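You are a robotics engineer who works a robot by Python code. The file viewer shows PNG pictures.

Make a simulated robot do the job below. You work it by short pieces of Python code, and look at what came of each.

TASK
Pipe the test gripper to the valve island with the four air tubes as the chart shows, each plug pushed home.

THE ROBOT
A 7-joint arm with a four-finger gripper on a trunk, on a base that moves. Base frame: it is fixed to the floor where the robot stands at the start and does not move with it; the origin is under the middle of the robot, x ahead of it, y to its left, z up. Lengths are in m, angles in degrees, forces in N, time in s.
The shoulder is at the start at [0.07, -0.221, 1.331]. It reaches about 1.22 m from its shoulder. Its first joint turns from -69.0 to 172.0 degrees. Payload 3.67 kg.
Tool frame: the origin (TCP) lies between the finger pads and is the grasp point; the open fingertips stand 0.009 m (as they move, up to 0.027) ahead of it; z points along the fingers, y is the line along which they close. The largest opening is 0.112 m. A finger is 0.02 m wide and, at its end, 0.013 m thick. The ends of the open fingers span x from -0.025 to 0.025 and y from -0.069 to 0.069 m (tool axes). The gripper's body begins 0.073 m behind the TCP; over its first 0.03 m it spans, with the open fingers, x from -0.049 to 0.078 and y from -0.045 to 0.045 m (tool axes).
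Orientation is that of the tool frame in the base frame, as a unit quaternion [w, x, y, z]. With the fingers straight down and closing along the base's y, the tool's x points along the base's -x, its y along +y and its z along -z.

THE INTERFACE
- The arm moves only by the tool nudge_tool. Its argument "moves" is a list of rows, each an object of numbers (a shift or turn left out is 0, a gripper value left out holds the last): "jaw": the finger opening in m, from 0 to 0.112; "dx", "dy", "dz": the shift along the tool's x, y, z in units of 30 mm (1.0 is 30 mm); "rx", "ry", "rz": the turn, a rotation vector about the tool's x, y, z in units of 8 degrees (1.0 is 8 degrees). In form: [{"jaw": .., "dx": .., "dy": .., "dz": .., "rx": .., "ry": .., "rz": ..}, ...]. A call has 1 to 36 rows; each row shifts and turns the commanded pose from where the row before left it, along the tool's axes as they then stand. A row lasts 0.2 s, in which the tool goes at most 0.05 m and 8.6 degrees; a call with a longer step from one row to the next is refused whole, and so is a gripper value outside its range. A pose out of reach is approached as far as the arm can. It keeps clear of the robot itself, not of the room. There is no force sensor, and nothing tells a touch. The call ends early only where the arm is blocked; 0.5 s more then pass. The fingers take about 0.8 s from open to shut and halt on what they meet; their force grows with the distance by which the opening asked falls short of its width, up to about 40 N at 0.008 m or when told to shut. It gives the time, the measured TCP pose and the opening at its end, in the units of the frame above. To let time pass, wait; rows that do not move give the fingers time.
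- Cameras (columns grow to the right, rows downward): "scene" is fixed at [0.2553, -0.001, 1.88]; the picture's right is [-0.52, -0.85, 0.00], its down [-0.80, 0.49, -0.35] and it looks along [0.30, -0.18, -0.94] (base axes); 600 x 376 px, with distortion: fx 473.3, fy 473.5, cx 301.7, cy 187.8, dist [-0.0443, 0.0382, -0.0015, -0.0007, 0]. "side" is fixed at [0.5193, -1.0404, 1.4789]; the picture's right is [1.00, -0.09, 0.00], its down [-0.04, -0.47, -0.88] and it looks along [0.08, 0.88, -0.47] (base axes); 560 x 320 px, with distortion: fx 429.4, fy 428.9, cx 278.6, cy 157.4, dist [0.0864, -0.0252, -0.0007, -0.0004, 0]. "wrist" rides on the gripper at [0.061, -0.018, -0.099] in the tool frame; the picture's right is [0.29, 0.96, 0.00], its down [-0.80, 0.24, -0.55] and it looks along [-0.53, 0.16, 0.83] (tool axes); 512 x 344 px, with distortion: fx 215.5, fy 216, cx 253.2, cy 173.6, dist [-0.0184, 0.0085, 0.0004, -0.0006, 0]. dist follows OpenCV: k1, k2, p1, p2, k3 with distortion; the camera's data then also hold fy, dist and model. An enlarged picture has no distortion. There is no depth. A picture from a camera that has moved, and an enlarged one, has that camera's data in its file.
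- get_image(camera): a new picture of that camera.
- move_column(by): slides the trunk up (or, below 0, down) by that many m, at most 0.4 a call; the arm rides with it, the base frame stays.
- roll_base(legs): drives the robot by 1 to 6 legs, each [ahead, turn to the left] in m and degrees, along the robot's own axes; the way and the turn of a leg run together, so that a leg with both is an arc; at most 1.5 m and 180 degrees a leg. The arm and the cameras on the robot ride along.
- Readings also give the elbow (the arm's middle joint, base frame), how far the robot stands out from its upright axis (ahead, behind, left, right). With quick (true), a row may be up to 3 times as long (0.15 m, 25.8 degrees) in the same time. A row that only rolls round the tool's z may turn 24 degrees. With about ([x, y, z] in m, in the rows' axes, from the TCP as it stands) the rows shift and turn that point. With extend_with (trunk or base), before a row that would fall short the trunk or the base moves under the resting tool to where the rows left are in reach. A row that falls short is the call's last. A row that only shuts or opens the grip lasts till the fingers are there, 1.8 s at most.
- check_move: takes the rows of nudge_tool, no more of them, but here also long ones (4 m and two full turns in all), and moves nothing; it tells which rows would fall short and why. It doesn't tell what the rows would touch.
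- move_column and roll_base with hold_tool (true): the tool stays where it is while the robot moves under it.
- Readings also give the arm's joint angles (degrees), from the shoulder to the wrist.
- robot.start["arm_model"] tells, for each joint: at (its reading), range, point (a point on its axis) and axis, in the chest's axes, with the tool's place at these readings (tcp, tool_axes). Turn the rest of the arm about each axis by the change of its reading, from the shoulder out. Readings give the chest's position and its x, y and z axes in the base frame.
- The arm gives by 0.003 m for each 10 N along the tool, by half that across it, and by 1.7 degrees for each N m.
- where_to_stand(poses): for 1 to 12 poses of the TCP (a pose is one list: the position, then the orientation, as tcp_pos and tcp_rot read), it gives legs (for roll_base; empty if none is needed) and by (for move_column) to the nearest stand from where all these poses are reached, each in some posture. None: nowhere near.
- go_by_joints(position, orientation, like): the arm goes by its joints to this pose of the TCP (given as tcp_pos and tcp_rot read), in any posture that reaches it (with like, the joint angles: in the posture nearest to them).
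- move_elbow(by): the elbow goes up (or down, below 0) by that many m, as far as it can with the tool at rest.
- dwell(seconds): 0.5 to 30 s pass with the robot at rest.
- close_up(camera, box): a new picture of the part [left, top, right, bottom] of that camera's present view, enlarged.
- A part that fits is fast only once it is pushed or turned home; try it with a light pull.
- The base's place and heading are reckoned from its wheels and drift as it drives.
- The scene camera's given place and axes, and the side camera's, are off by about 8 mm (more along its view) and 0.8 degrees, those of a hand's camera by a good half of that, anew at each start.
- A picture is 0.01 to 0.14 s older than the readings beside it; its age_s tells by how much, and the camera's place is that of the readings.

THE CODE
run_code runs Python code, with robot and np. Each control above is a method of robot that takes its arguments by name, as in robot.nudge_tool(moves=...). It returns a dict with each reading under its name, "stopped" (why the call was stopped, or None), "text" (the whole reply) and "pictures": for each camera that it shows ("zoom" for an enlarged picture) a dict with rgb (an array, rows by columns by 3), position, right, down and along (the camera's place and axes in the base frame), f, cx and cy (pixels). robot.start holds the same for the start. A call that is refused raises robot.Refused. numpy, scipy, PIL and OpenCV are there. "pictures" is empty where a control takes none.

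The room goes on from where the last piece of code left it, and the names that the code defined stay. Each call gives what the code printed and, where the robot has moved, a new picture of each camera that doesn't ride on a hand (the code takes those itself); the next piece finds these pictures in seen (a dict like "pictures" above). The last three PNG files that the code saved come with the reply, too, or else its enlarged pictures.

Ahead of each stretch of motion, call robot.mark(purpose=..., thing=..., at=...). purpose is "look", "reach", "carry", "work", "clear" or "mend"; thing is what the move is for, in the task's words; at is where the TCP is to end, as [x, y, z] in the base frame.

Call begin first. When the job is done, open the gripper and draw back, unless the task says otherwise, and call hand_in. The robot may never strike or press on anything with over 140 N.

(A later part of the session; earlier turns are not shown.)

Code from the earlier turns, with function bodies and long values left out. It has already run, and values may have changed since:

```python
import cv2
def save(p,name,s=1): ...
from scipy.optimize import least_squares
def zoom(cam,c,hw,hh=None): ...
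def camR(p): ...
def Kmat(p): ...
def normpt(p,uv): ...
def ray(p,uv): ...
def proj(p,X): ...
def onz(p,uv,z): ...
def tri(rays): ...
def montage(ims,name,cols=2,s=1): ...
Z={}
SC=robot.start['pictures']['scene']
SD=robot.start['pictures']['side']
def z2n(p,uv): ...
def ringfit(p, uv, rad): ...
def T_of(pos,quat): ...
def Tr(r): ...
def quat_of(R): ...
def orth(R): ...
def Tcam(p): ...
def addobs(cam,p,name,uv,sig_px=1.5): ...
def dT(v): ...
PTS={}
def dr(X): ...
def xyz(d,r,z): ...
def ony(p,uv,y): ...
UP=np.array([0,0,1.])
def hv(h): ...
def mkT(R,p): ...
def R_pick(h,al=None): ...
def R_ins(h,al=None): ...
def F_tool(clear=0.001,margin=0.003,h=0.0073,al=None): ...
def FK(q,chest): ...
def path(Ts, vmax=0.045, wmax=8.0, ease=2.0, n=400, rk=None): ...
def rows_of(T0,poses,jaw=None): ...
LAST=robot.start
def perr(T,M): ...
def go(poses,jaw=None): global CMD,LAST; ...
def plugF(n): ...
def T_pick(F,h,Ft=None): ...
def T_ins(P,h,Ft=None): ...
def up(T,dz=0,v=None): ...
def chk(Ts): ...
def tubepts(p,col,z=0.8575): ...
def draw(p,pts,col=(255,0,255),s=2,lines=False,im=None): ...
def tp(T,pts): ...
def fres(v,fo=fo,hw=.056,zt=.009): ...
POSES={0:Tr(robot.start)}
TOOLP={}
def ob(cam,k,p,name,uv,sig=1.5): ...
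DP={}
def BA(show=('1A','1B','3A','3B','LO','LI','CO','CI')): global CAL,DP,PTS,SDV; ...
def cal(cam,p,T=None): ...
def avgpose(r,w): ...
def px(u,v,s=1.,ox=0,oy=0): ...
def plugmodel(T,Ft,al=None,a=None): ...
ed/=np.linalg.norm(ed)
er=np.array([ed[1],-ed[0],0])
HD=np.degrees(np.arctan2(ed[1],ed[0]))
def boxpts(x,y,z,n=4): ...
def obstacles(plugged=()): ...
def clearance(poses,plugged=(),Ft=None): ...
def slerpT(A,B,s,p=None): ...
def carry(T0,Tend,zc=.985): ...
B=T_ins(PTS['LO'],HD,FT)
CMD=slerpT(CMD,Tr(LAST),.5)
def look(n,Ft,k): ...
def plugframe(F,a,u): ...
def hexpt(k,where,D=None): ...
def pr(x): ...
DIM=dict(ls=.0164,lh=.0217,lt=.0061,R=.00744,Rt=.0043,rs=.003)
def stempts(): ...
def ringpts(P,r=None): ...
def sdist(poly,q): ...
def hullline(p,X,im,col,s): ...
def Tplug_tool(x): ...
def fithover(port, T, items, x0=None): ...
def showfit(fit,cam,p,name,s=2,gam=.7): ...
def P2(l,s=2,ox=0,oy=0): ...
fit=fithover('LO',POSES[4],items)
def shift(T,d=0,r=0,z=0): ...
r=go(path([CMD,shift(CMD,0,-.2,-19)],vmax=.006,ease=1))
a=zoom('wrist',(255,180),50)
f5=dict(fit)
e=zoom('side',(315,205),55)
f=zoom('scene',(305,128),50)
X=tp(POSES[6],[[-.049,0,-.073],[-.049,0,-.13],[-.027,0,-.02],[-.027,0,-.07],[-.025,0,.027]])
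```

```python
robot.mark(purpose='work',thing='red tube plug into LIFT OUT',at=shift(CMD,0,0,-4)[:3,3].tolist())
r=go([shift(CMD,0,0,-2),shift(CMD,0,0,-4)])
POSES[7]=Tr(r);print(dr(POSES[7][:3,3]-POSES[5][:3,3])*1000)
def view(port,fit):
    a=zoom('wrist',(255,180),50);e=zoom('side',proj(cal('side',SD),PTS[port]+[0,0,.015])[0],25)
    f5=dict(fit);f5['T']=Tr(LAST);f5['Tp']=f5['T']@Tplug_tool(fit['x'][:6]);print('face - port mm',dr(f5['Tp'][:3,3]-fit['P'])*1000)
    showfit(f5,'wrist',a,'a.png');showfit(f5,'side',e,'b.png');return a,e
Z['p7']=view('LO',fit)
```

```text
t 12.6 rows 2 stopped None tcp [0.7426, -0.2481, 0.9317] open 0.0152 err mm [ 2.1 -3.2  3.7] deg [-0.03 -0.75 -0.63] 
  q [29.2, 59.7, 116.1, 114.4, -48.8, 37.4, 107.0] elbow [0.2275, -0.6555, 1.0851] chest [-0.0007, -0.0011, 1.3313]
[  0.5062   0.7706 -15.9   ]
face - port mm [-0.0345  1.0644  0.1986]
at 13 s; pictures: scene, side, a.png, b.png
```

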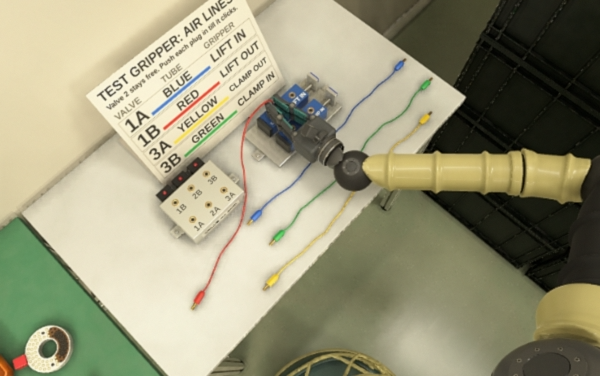

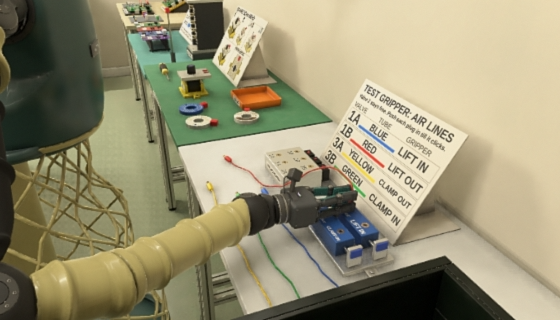

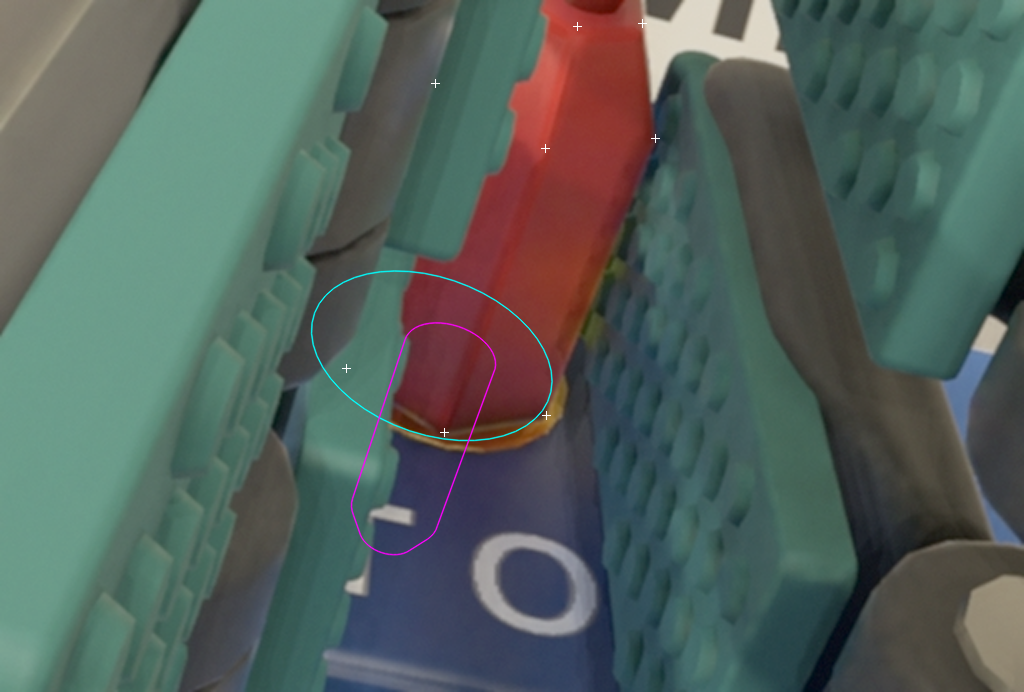

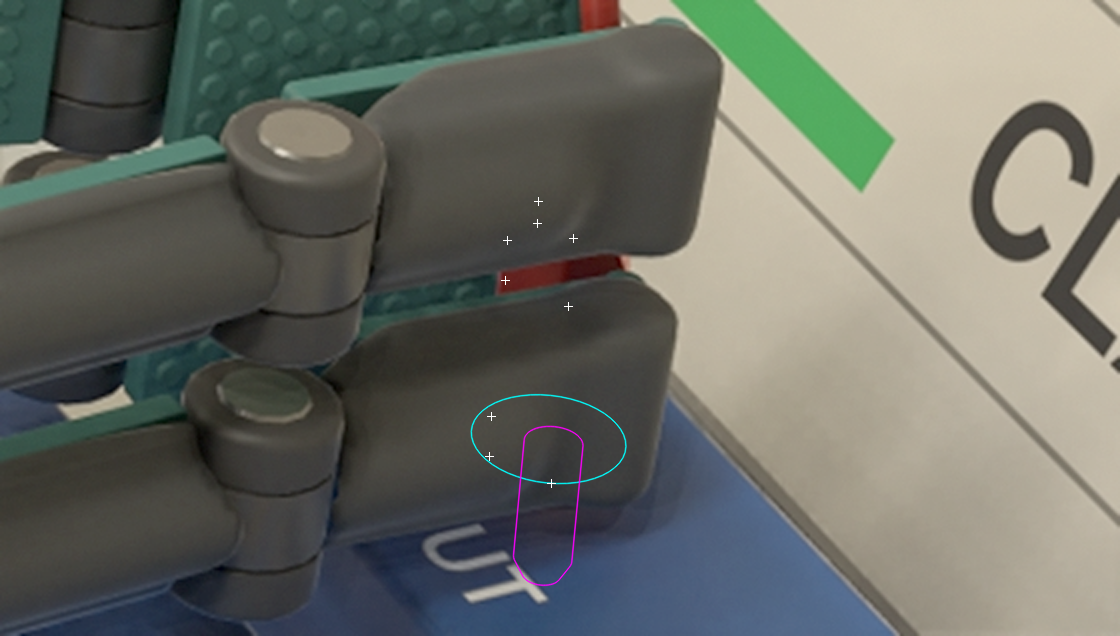

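```python
robot.mark(purpose='work',thing='red tube plug into LIFT OUT',at=shift(CMD,0,0,-3)[:3,3].tolist())
r=go([shift(CMD,0,0,-1.5),shift(CMD,0,0,-3)])
POSES[8]=Tr(r);print(dr(POSES[8][:3,3]-POSES[5][:3,3])*1000)
Z['p8']=view('LO',fit)
def track(p,q,box):
    x0,y0,x1,y1=box;t=cv2.cvtColor(p['rgb'],cv2.COLOR_RGB2GRAY)[y0:y1,x0:x1];g=cv2.cvtColor(q['rgb'],cv2.COLOR_RGB2GRAY)
    m=cv2.matchTemplate(g,t,cv2.TM_CCOEFF_NORMED);_,v,_,(x,y)=cv2.minMaxLoc(m)
    sub=lambda a,b,c:(a-c)/(2*(a-2*b+c))
    return np.array([x-x0+sub(*m[y,x-1:x+2]),y-y0+sub(*m[y-1:y+2,x])]),round(v,2)
for k in('p6','p7'): print(k,track(Z[k][1],Z['p8'][1],(95,150,175,230)),track(Z[k][0],Z['p8'][0],(220,260,300,325)))
```

```text
t 13.1 rows 2 stopped None tcp [0.7424, -0.2481, 0.9315] open 0.0152 err mm [ 1.9 -3.2  6.5] deg [ 0.1  -1.06 -0.55] 
  q [29.0, 59.6, 116.2, 114.2, -49.5, 37.4, 107.5] elbow [0.2268, -0.6547, 1.0823] chest [-0.0006, -0.0012, 1.3306]
[  0.314    0.7151 -16.1   ]
face - port mm [-0.0484  0.9575  0.133 ]
p6 (array([-3.038 , 19.2812], dtype=float32), 0.97) (array([ 11.7809, -26.4362], dtype=float32), 0.93)
p7 (array([-0.9744,  2.6666], dtype=float32), 0.96) (array([ 1.3463, -3.6648], dtype=float32), 0.99)
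at 13 s; pictures: scene, side, a.png, b.png
```

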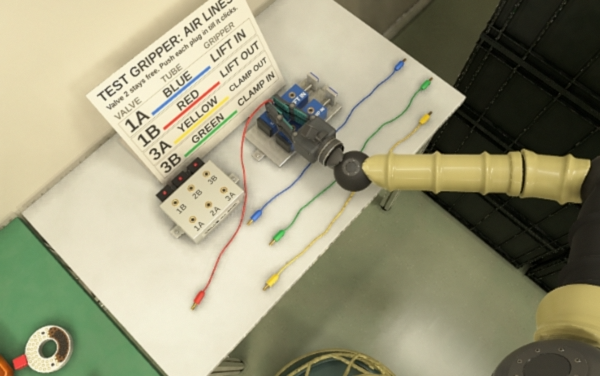

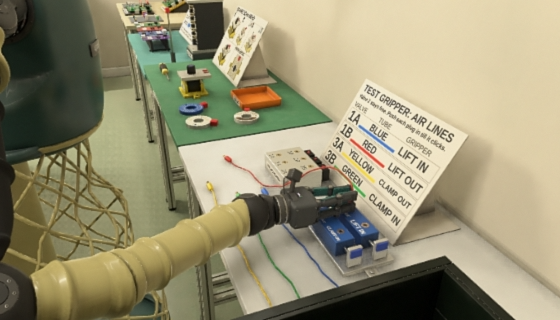

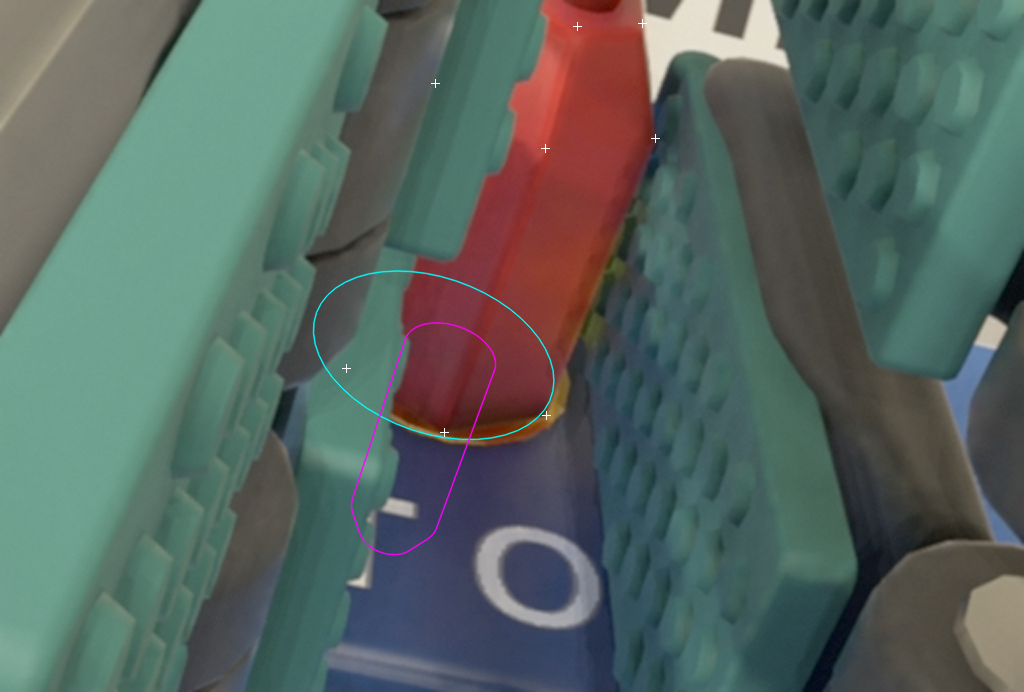

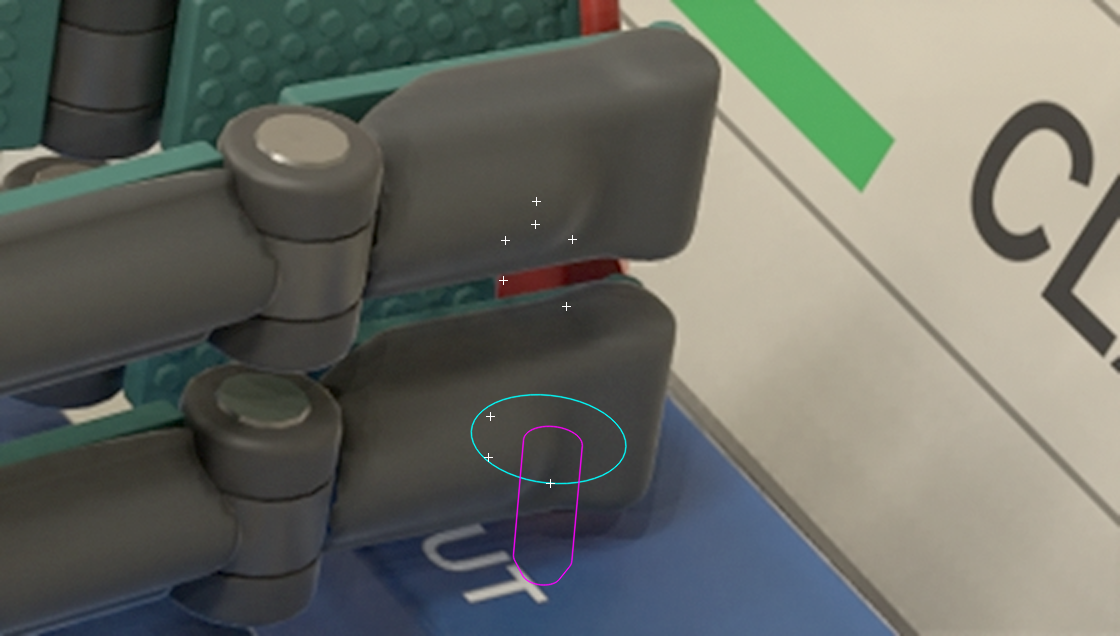

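```python
robot.mark(purpose='work',thing='red tube plug in LIFT OUT, light pull',at=shift(CMD,0,0,13)[:3,3].tolist())
r=go(path([CMD,shift(CMD,0,0,13)],vmax=.007,ease=1))
Z['p9']=view('LO',fit)
print(track(Z['p8'][1],Z['p9'][1],(95,170,175,250)),track(Z['p8'][0],Z['p9'][0],(220,250,300,320)))
```

```text
t 13.9 rows 3 stopped None tcp [0.7426, -0.2475, 0.9314] open 0.0152 err mm [ 2.1 -2.6 -6.6] deg [ 0.03  0.08 -0.32] 
  q [29.9, 60.1, 115.6, 114.8, -47.1, 37.3, 106.2] elbow [0.229, -0.6582, 1.0871] chest [0.0008, -0.0004, 1.3311]
face - port mm [-0.2852  0.2083 -0.4123]
(array([ 3.2296, -2.7585], dtype=float32), 0.95) (array([-1.4858,  2.2979], dtype=float32), 0.99)
at 14 s; pictures: scene, side, a.png, b.png
```

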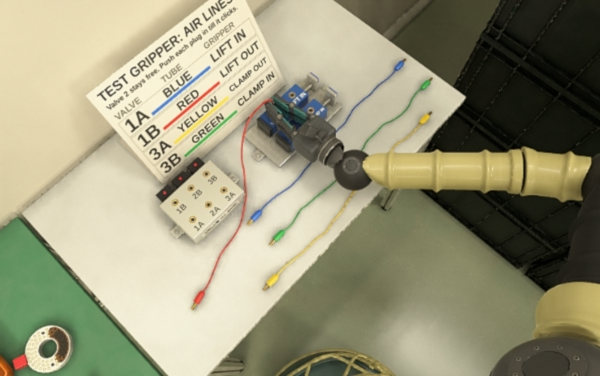

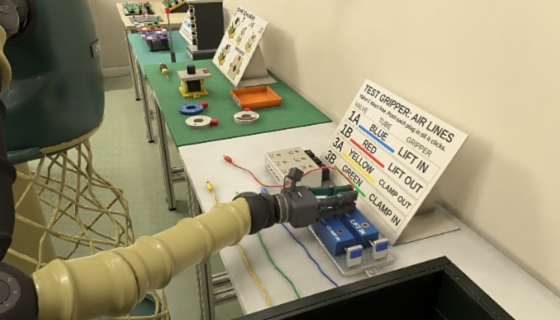

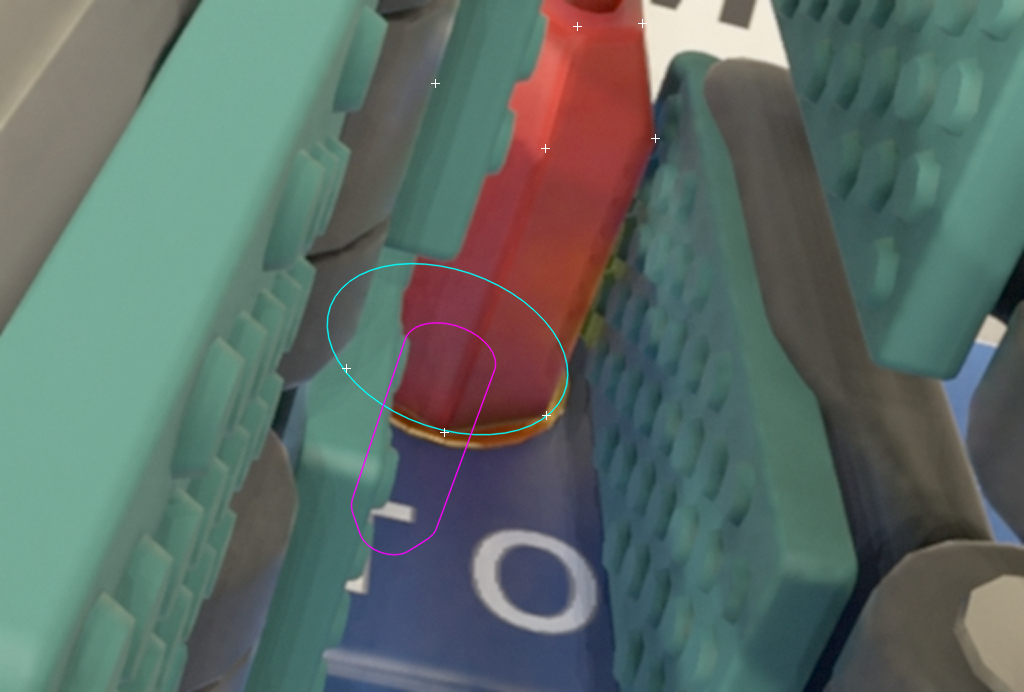

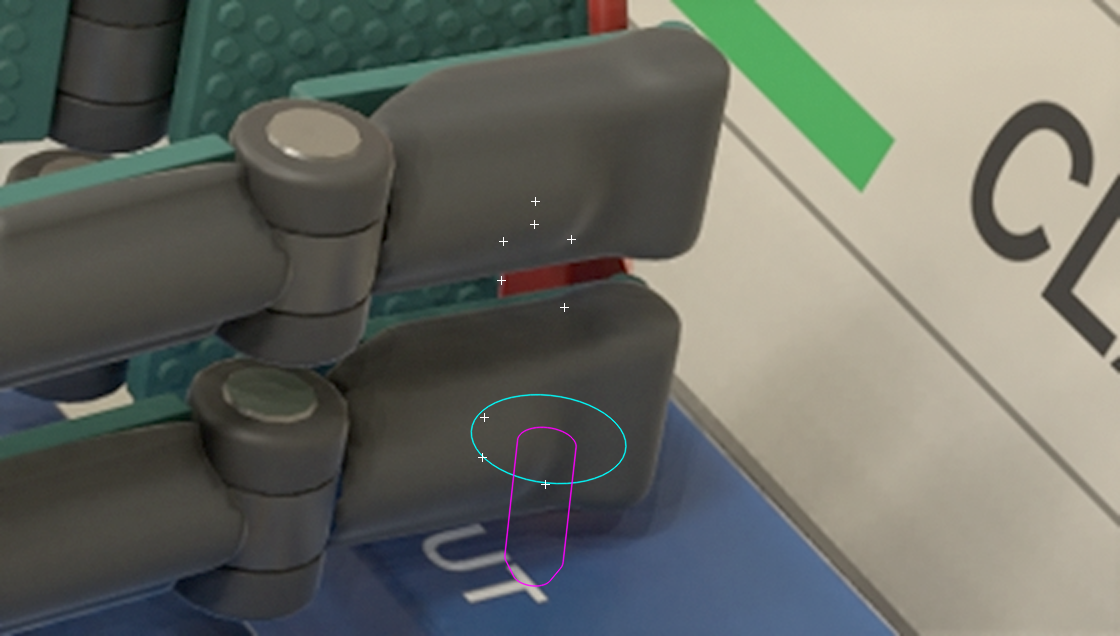

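```python
CMD=up(CMD,0,np.array([1.8,-2.3,-3.0])/1000)
plugged=['LO']
def leave(T,Tend,back=.06,zc=1.0):
    f=T[:3,2].copy();f[2]=0;f/=np.linalg.norm(f)
    T1=up(T,.012,-f*back*.7);p1=T[:3,3]-f*(back+.04);p1[2]=zc;p2=Tend[:3,3].copy();p2[2]=zc
    return path([T,T1,slerpT(T,Tend,.2,p1),slerpT(T,Tend,.92,p2),Tend])
F,h=plugF('gL');F[2]=.8568;A=T_pick(F,h);H=up(A,.04)
R0=shift(CMD,0,0,-3.3)
ps=leave(R0,H);clearance(ps,plugged);print(len(ps));chk([R0]+ps)
```

```text
cyl [9, 21, 39, 50, 57, 66, 74, 83, 95, 106, 112, 118, 123, 129, 136, 142, 143, 133]
  LO [-1, 30, 62, 82, 98, 111, 123, 132, 140, 150, 161, 172, 184, 197, 210, 210, 196, 190]
18
every row is in reach
at 14 s; pictures: scene, side
```

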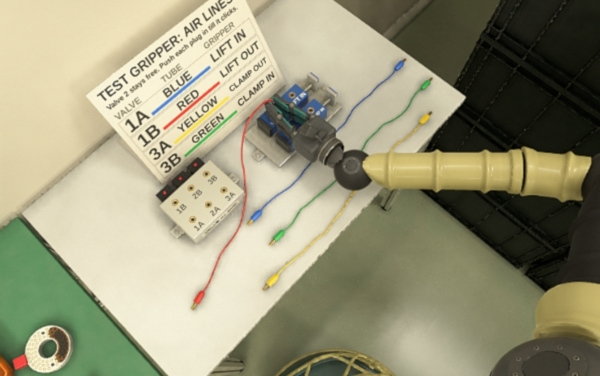

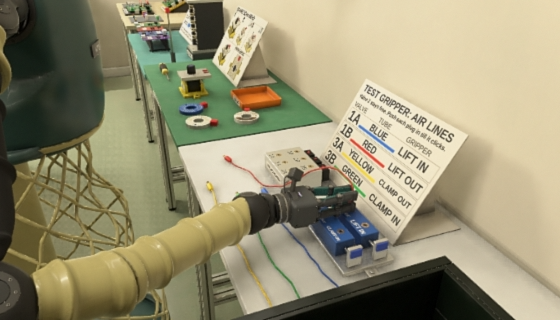

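```python
def release(thing,relax=3.3,back=.045,rise=.015,jaw=.028):
    R0=shift(CMD,0,0,-relax);f=R0[:3,2].copy();f[2]=0;f/=np.linalg.norm(f)
    E=up(R0,rise,-f*back);ps=path([R0,up(R0,.002,-f*back*.5),E],vmax=.03,ease=1)
    robot.mark(purpose='clear',thing=thing,at=E[:3,3].tolist())
    return go([R0,R0]+ps,[None,jaw]+[jaw]*len(ps))
r=release('red tube plug in LIFT OUT')
e=zoom('side',(320,195),60);save((255*(e['rgb']/255.)**.8).astype(np.uint8),'a.png',2)
f=zoom('scene',(260,180),100);save(f,'b.png',2)
a=zoom('wrist',(255,150),100);save(a,'c.png',2)
```

```text
t 15.5 rows 5 stopped None tcp [0.7, -0.2587, 0.9477] open 0.0278 err mm [1. 1. 1.] deg [ 0.36  0.04 -0.33] 
  q [26.8, 64.3, 116.3, 120.3, -48.6, 39.5, 107.7] elbow [0.1983, -0.6776, 1.1101] chest [-0.0001, -0.0003, 1.3326]
at 16 s; pictures: scene, side, a.png, b.png, c.png
```

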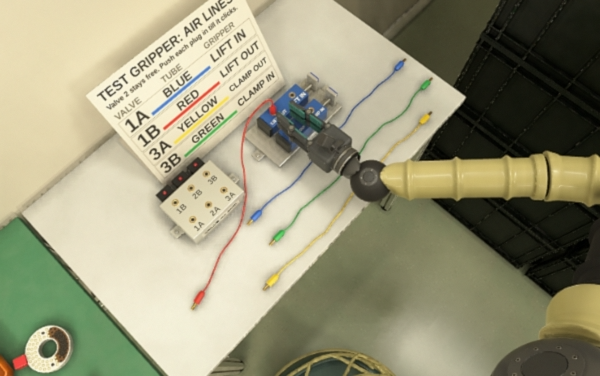

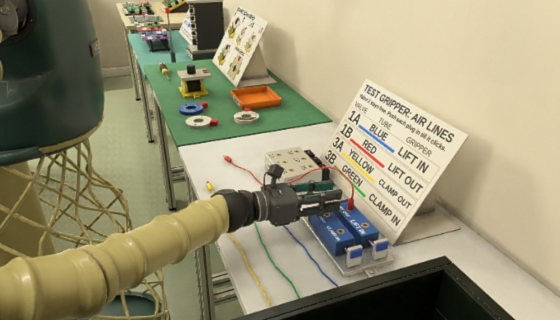

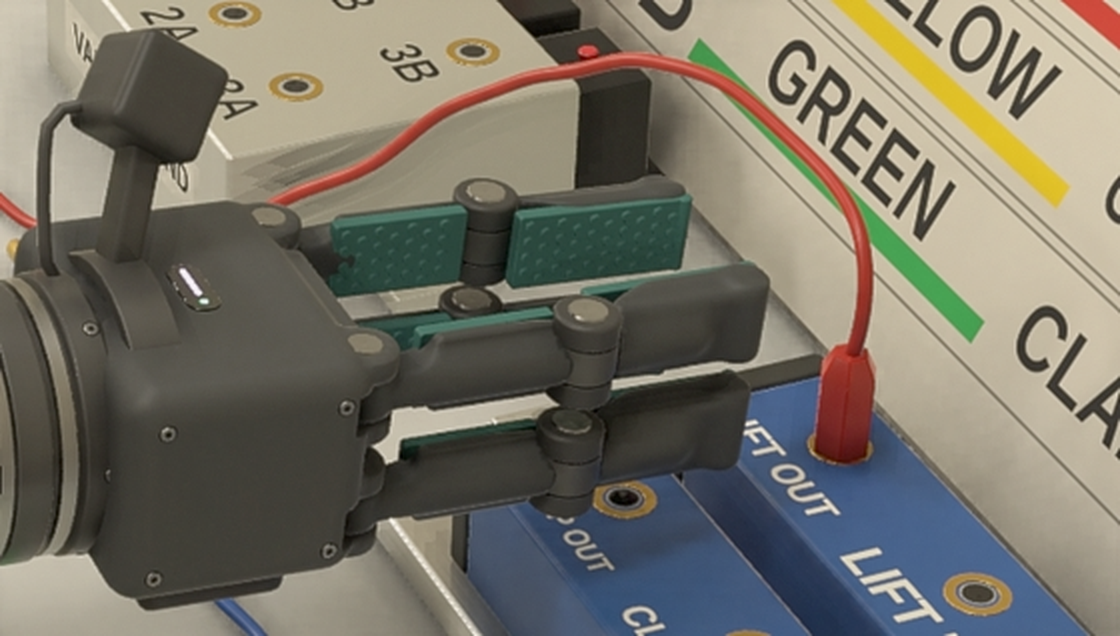

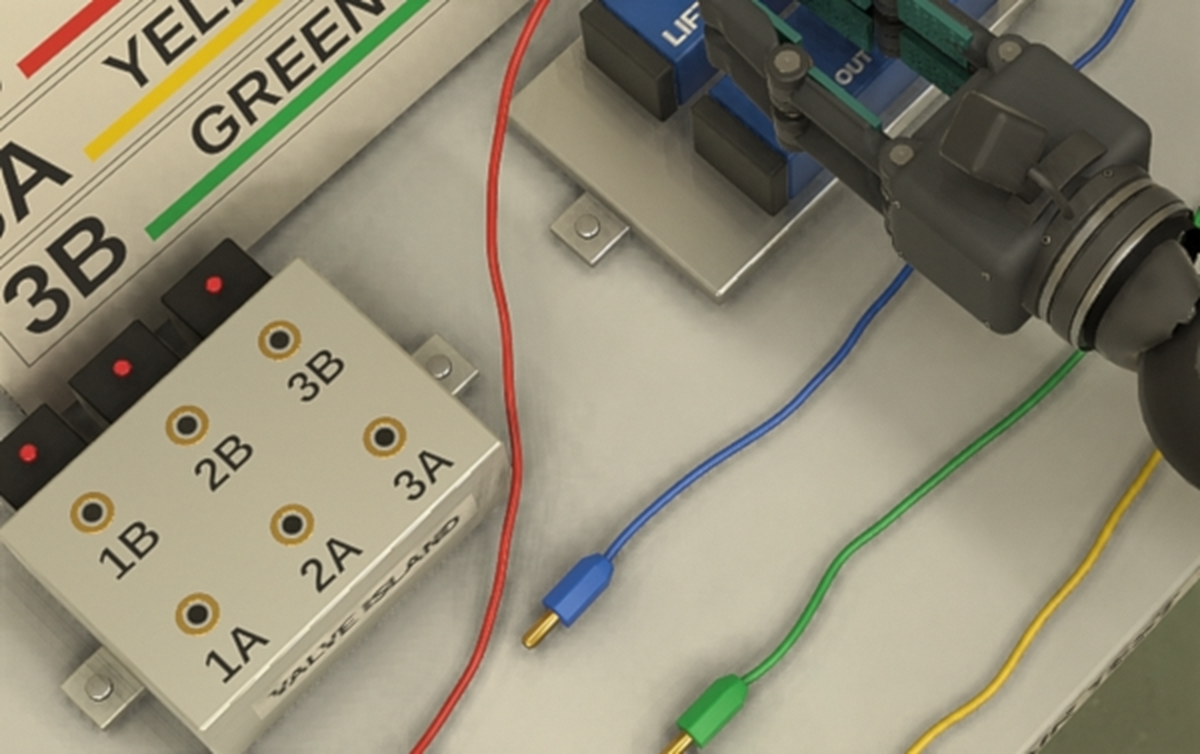

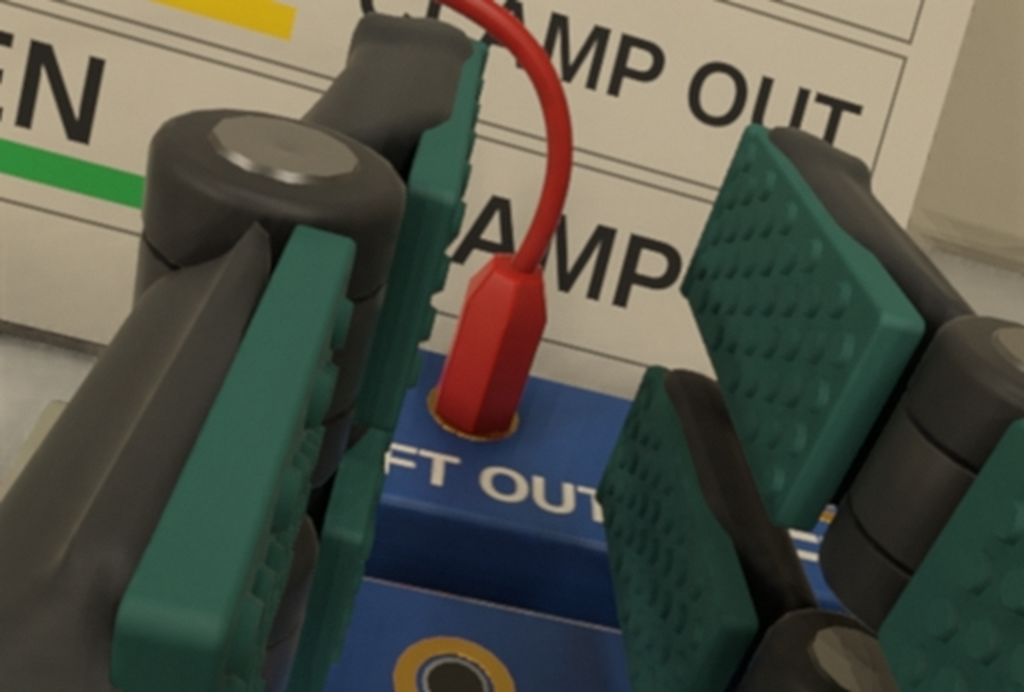

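```python
POSES[10]=Tr(LAST)
ob('wrist',10,a,'CO',px(455,675,2),2);ob('wrist',10,a,'LO',px(473,412,2),2)
ob('wrist',10,a,'@p28_0',px(752,127,2),2);ob('wrist',10,a,'@p28_1',px(683,293,2),2);ob('wrist',10,a,'@p28_2',px(648,367,2),2);ob('wrist',10,a,'@p28_3',px(597,495,2),2)
ob('side',10,e,'@kD',px(586,310,2),1);ob('side',10,e,'@kC',px(485,190,2),1);ob('scene',10,f,'@kC',px(789,63,2),1)
q=cal('wrist',Z['p4b'],POSES[4]);ob('wrist',4,Z['p4b'],'LO',proj(q,fit['P'])[0],3)
TOOLP['@F1']=(fit['x'][:3]+Tplug_tool(fit['x'][:6])[:3,0]*DIM['ls'],.001)
ob('wrist',4,Z['p4b'],'@F1',proj(q,fit['tip'])[0],3);ob('side',4,Z['p4'][1],'@F1',proj(cal('side',Z['p4'][1]),fit['tip']+fit['x'][9:12])[0],1)
del POSES[3],POSES[5],POSES[6],POSES[7],POSES[8]
BA(('LO','3B','gLtip','gLtail','@p28_0','@p28_3'))
CMD=POSES[10]@dT(DP[10])
F,h=plugF('gL');print(F);F[2]=.8568;A=T_pick(F,h);H=up(A,.035)
def travel(T,Tend,zc=1.0,back=.04):
    f=T[:3,2].copy();f[2]=0;f/=np.linalg.norm(f)
    p1=T[:3,3]-f*back;p1[2]=zc;p2=Tend[:3,3].copy();p2[2]=zc
    return path([T,slerpT(T,Tend,.15,p1),slerpT(T,Tend,.92,p2),Tend])
ps=travel(CMD,H,back=.07);clearance(ps,plugged)
robot.mark(purpose='reach',thing='green tube, left plug',at=A[:3,3].tolist())
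r=go(ps);POSES[11]=Tr(r)
w=robot.get_image(camera='wrist')['pictures']['wrist'];W11=w
save(draw(cal('wrist',w),[PTS[n] for n in PTS if n[0]!='@']),'a.png')
a=zoom('wrist',(260,150),50);save(a,'b.png',2)
```

```text
scene [ 5.   0.6 12.5] [ 0.1   0.22 -0.43]
side [1.7 3.9 5.6] [-0.16  0.56  0.06]
wrist [-5.1  2.6 13.3] [-0.1  -0.34  0.46]
LO [ 0.7645 -0.2412  0.8995] [0.6 0.4 0.5]
3B [ 0.705  -0.0373  0.9002] [0.9 0.8 0.7]
gLtip [ 0.5037 -0.0821  0.8566] [0.9 1.1 0.8]
gLtail [ 0.5154 -0.1241  0.8565] [0.9 1.1 0.8]
@p28_0 [0.0247 0.0143 0.0266] [0.3 0.3 0.7]
@p28_3 [-0.0252  0.0144  0.0268] [0.4 0.3 0.6]
dp {0: ([-0.0, 0.0, -0.1], [-0.02, -0.04, 0.03]), 1: ([0.2, 0.9, 0.1], [0.02, 0.07, 0.04]), 2: ([-0.5, -0.1, -0.2], [0.0, -0.02, -0.02]), 4: ([-0.4, 0.1, -0.2], [-0.0, -0.02, -0.01]), 10: ([0.2, -0.5, -0.4], [-0.0, -0.01, -0.0])}
rms 0.42036334538206094 [(('wrist', 1, 'CI'), array([-2.5,  1.2]))]
[ 0.5079 -0.0973  0.8566]
  table [61, 77, 94, 99, 103, 106, 107, 108, 109, 109, 109, 108, 105, 100, 91, 73, 47, 36]
  cyl [25, 35, 44, 54, 66, 76, 86, 97, 108, 114, 118, 122, 127, 132, 137, 143, 138, 129]
t 19.5 rows 18 stopped None tcp [0.5149, -0.1275, 0.9116] open 0.0278 err mm [-1.2 -1.  -3. ] deg [-0.32 -0.15 -0.15] 
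  q [42.8, 47.8, 116.8, 129.0, 62.5, 96.0, 146.0] elbow [0.3368, -0.5842, 1.0683] chest [0.0006, -0.001, 1.3313]
at 20 s; pictures: scene, side, a.png, b.png
```

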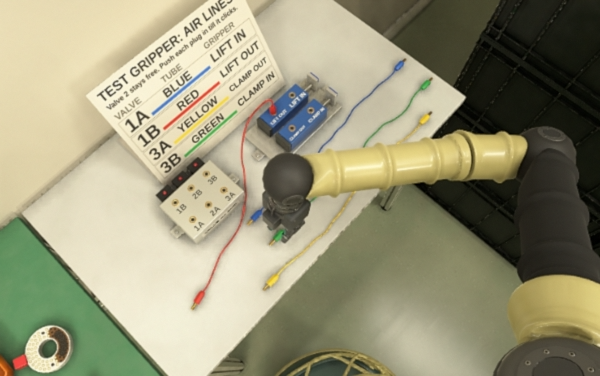

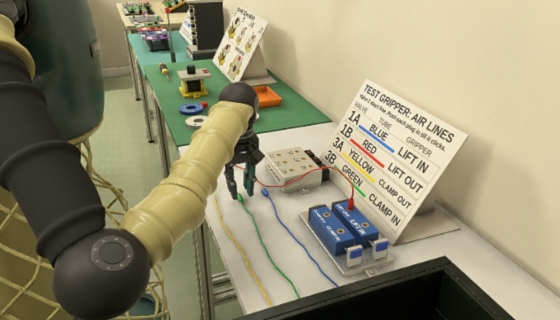

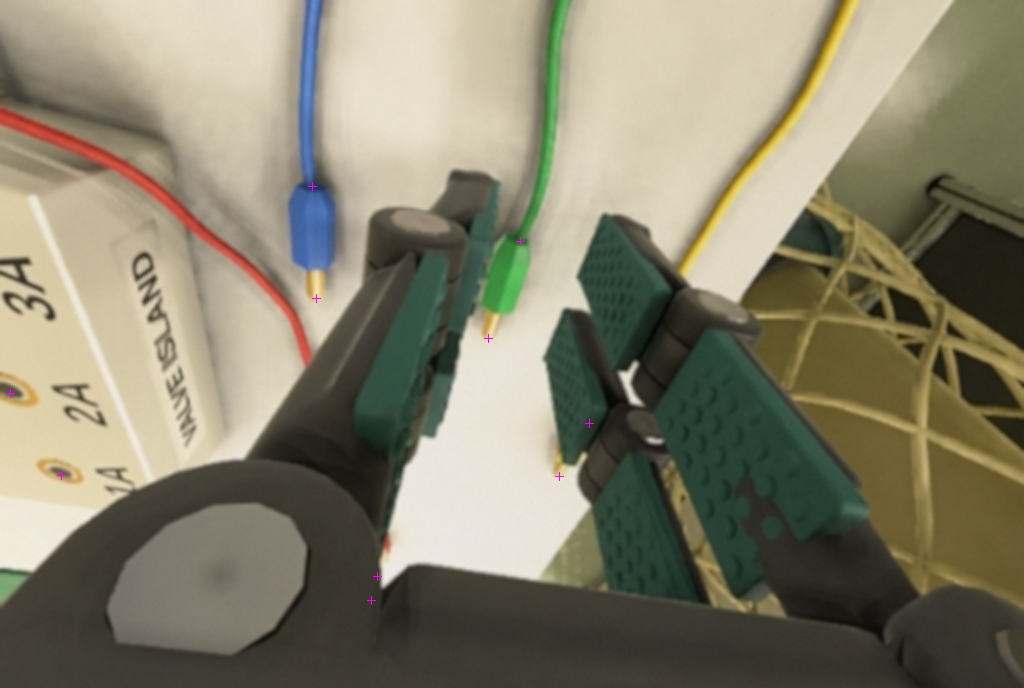

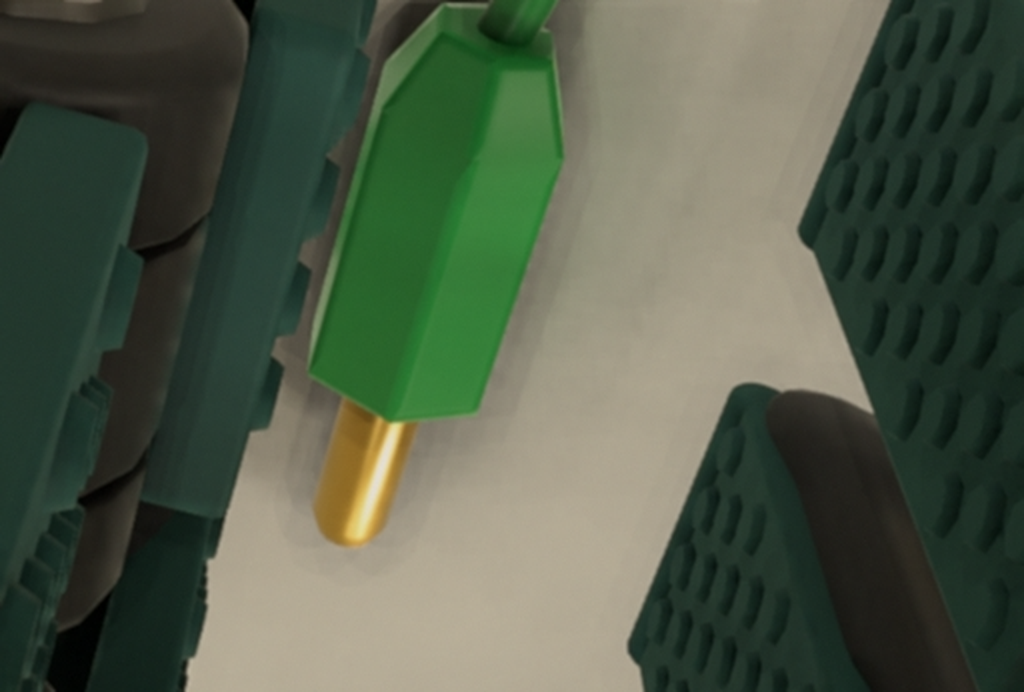

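```python
ob('wrist',11,a,'gLtail',px(505,33,2),3);ob('wrist',11,a,'gLtip',px(351,527,2),3)
b=zoom('wrist',(45,215),45,40);u=proj(cal('wrist',b),PTS['1A'])[0];uu,e_=ringfit(b,u,75);print(u,uu,e_)
ob('wrist',11,b,'1A',uu,2)
c=zoom('wrist',(158,120),50);save(draw(cal('wrist',c),[PTS['bLtip'],PTS['bLtail']]),'b.png');save(draw(cal('wrist',b),[PTS['1A'],PTS['2A']]),'a.png')
def fitplug(T,items,F,h,z0=.8558):
    cams=[cal(c,p,T) for c,p,_,_ in items];Tp0=plugframe(np.array([F[0],F[1],z0]),hv(h),UP)
    def res(x):
        Tp=Tp0@dT(x);r=[]
        for (c,_,k,uv),p in zip(items,cams):
            P=np.array([DIM['ls'],0,0]) if k=='tip' else np.array([-DIM['lh']-DIM['lt'],0,0]) if k=='tail' else hexpt(*k)
            X=tp(Tp,P)[0];sc=(X-p['position'])@p['along']/p['f']/(.0002 if c=='wrist' else .0008)
            r+=list((proj(p,X)[0]-np.ravel(uv))*sc)
        return np.r_[r,x/[.02,.02,.0007,.5,.02,.5]]
    s=least_squares(res,np.zeros(6),x_scale=.001);Tp=Tp0@dT(s.x);a=Tp[:3,0]
    print('plug shift',s.x[:3]*1000,np.degrees(s.x[3:]),'res',np.round(s.fun,1));return Tp[:3,3],np.degrees(np.arctan2(a[1],a[0])),Tp
it=[('wrist',a,k,P2(uv)) for k,uv in [((0,'f'),(391,422)),((1,'f'),(479,413)),((-1,'f'),(309,371)),((1,'s'),(563,158)),((-1,'s'),(381,110)),((0,'t'),(497,68)),((1,'t'),(551,66)),((-1,'t'),(443,34)),('tail',(505,33))]]
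F2,h2,_=fitplug(POSES[11],it,F,h);print(F2,h2)
BA(('LO','3B','1A','gLtip','gLtail'))
F2,h2,_=fitplug(POSES[11],it,F,h);print(F2,h2)
```

```text
[170.2051 267.9392] [169.7128 261.4441] (41.86055374145508, 108.25840759277344)
plug shift [-0.417  -0.2976 -0.0892] [1.8119 0.993  0.8064] res [-0.1 -0.4 -0.4  0.4  0.4 -0.1  0.2  1.7  0.2  1.1  0.2 -1.9  0.4 -1.   0.7 -0.3 -1.7  0.5 -0.  -0.  -0.1  0.1  0.9  0. ]
[ 0.5083 -0.0976  0.8557] 106.42505367688253
scene [ 4.8  0.6 13.6] [ 0.12  0.23 -0.44]
side [1.7 3.4 6.2] [-0.2   0.57  0.05]
wrist [-5.   2.6 13.4] [-0.12 -0.37  0.42]
LO [ 0.7646 -0.2414  0.8993] [0.5 0.4 0.5]
3B [ 0.7051 -0.0376  0.8999] [0.6 0.7 0.6]
1A [0.6255 0.0352 0.8999] [0.6 0.8 0.6]
gLtip [ 0.5038 -0.0826  0.8565] [0.5 0.7 0.7]
gLtail [ 0.5157 -0.1243  0.8563] [0.5 0.6 0.8]
dp {0: ([-0.0, 0.1, -0.1], [-0.03, -0.03, 0.04]), 1: ([0.1, 0.9, 0.2], [0.02, 0.07, 0.05]), 2: ([-0.6, -0.0, -0.1], [0.0, -0.02, -0.02]), 4: ([-0.4, 0.2, -0.2], [-0.0, -0.02, -0.01]), 10: ([0.1, -0.5, -0.4], [-0.01, -0.01, -0.0]), 11: ([-0.2, 0.1, -0.1], [0.02, -0.02, -0.03])}
rms 0.41486536081938136 [(('wrist', 1, 'CI'), array([-2.5,  1.1]))]
plug shift [-0.2975 -0.238  -0.0976] [1.7673 0.9933 0.8264] res [-0.1 -0.4 -0.4  0.4  0.4 -0.1  0.3  1.7  0.2  1.1  0.2 -1.9  0.4 -1.   0.7 -0.3 -1.7  0.5 -0.  -0.  -0.1  0.1  0.9  0. ]
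[ 0.5082 -0.0975  0.8557] 106.44473702305457
at 20 s; pictures: b.png, a.png
```

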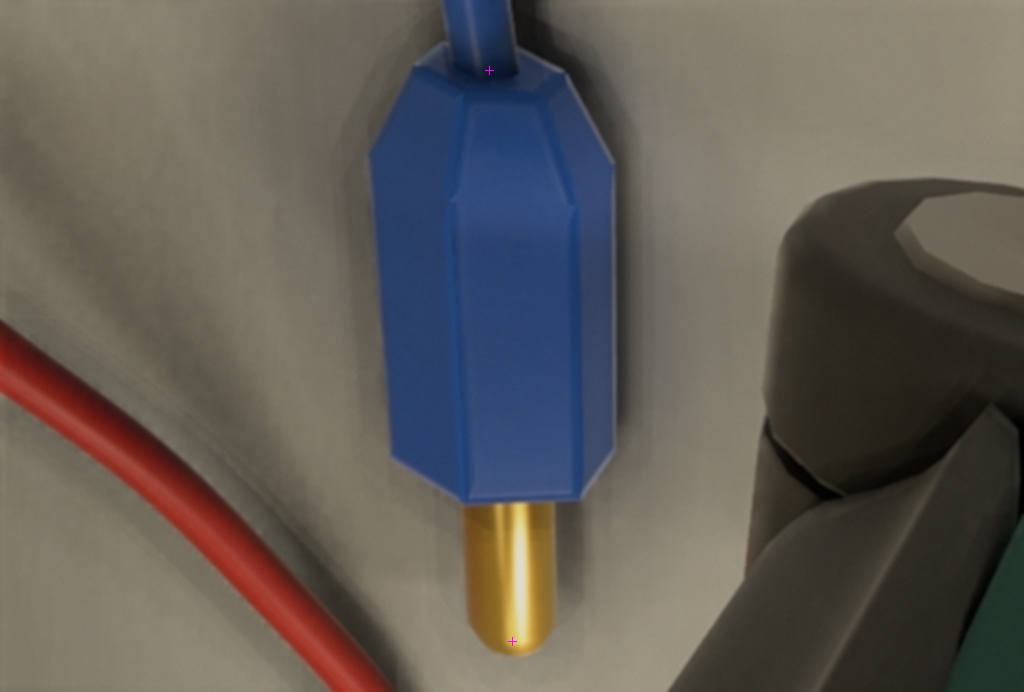

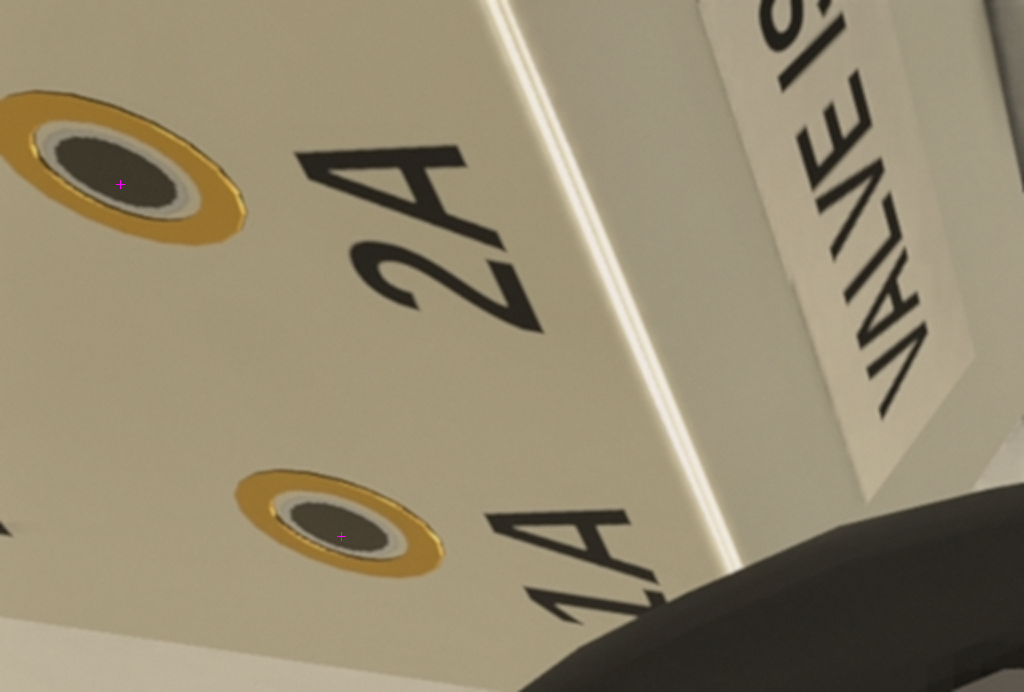

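```python
CMD=POSES[11]@dT(DP[11]);F,h=F2.copy(),h2;F[2]=.8566;A=T_pick(F,h)
robot.mark(purpose='reach',thing='green tube, left plug',at=A[:3,3].tolist())
r=go(path([CMD,up(A,.015),A],vmax=.015))
def gripview(name='a.png'):
    a=zoom('wrist',(265,175),70);q=cal('wrist',a,np.eye(4));Tp=Tplug_tool(np.r_[F_tool(),0,0,0])
    im=draw(q,tp(Tp,[hexpt(k,w) for k in(-1,0,1) for w in 'fst']),(255,0,255));hullline(q,tp(Tp,stempts()),im,(255,0,255),2);save(im,name);return a
a=gripview();e=zoom('side',proj(cal('side',SD),F)[0],25);save(e,'b.png',2)
```

```text
t 21.1 rows 5 stopped None tcp [0.5172, -0.1273, 0.8802] open 0.0278 err mm [ 0.4 -0.7  0.8] deg [-0.14 -0.17 -0.01] 
  q [41.7, 47.7, 114.7, 127.0, 60.0, 93.2, 144.0] elbow [0.3287, -0.5849, 1.0579] chest [0.0006, -0.0011, 1.3312]
at 21 s; pictures: scene, side, a.png, b.png
```

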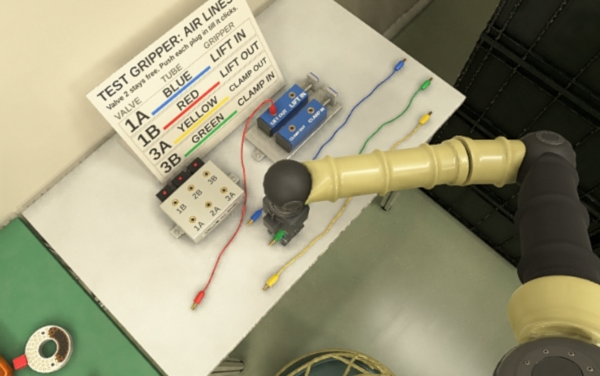

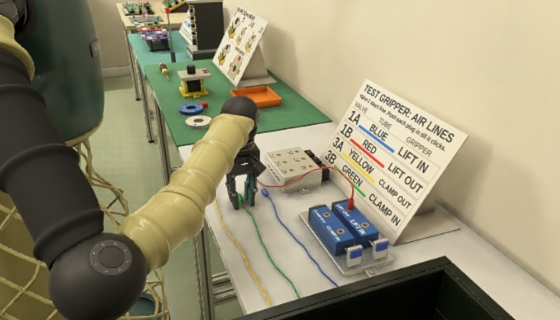

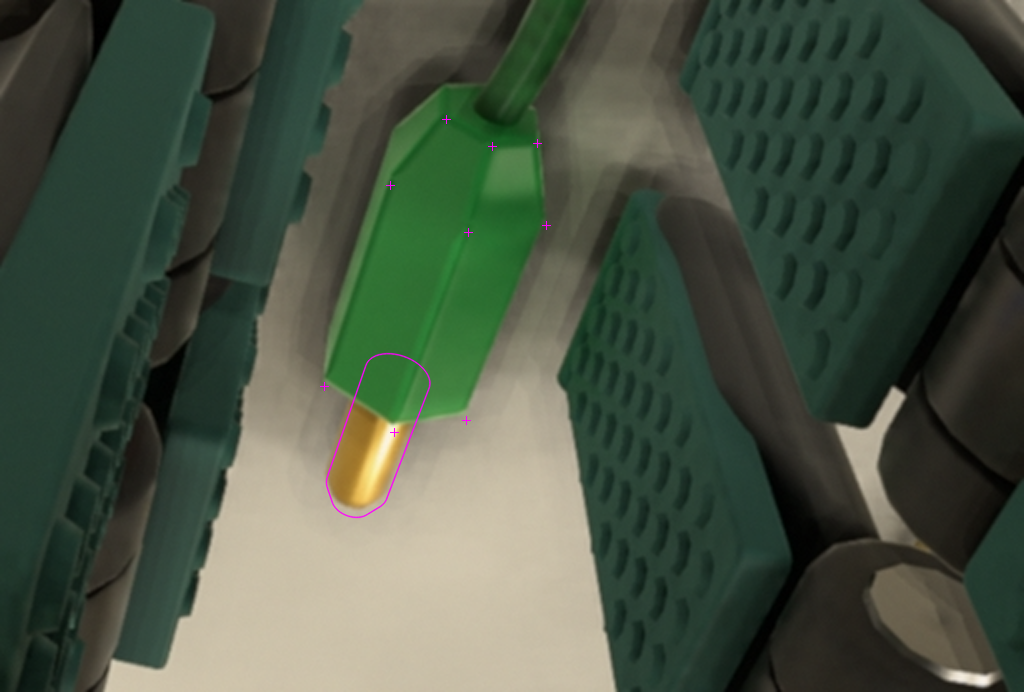

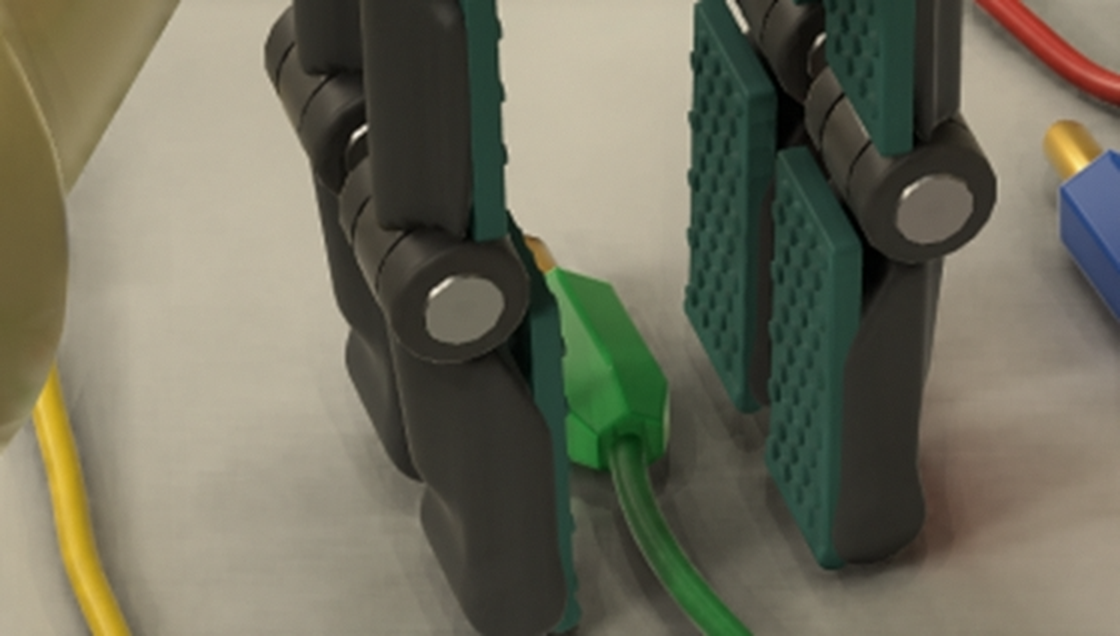

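```python
B0=up(CMD,-.0007,-hv(h)*.0003)
r=go([B0,B0],[.028,0.0])
a=gripview()
FT=F_tool()+[-.0003,0,.0005]
B=T_ins(PTS['3B'],HD,FT);H=up(B,.0164+.009)
ps=carry(CMD,H,1.0);clearance(ps,plugged,Ft=FT);chk(ps)
```

```text
t 21.8 rows 2 stopped None tcp [0.5183, -0.1275, 0.8815] open 0.0145 err mm [ 1.4 -0.7  2.8] deg [ 0.03 -0.17  0.57] 
  q [41.8, 47.9, 114.7, 126.9, 60.2, 93.0, 143.3] elbow [0.3296, -0.5853, 1.0636] chest [0.0005, -0.0011, 1.3313]
  table [11, 38, 59, 73, 82, 88, 91, 93, 94, 93, 93, 92, 91, 89, 85, 78, 67, 60]
  island [84, 87, 80, 75, 72, 70, 66, 61, 52, 45, 43, 42, 41, 38, 34, 27, 16, 9]
every row is in reach
at 22 s; pictures: scene, side, a.png
```

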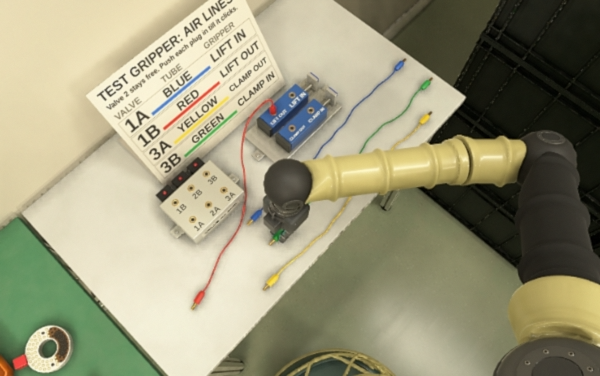

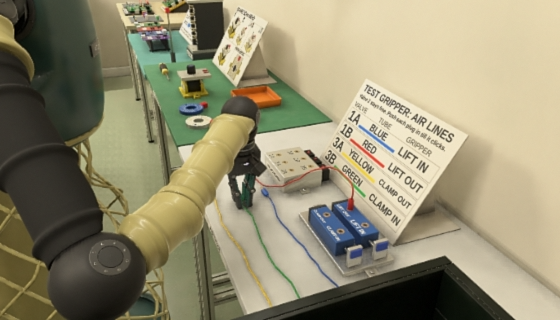

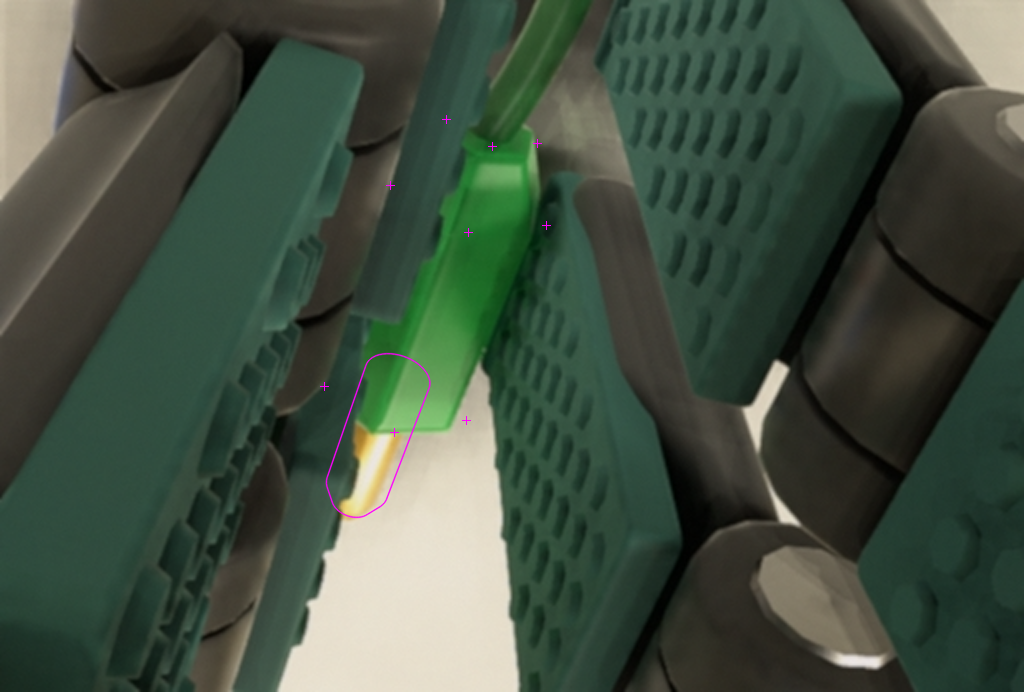

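```python
e2=zoom('side',proj(cal('side',SD),F)[0],25);save((255*(e2['rgb']/255.)**.7).astype(np.uint8),'b.png',2)
f=zoom('scene',proj(cal('scene',SC),F)[0],20);save(f,'c.png',2)
a2=zoom('wrist',(260,175),45,45);save(a2,'a.png',2)
w=robot.get_image(camera='wrist')['pictures']['wrist'];print(perr(*avgpose(LAST,w)))
```

```text
(array([0.4884, 1.2158, 0.3326]), array([ 0.0142, -0.1429, -0.086 ]))
at 22 s; pictures: b.png, c.png, a.png
```

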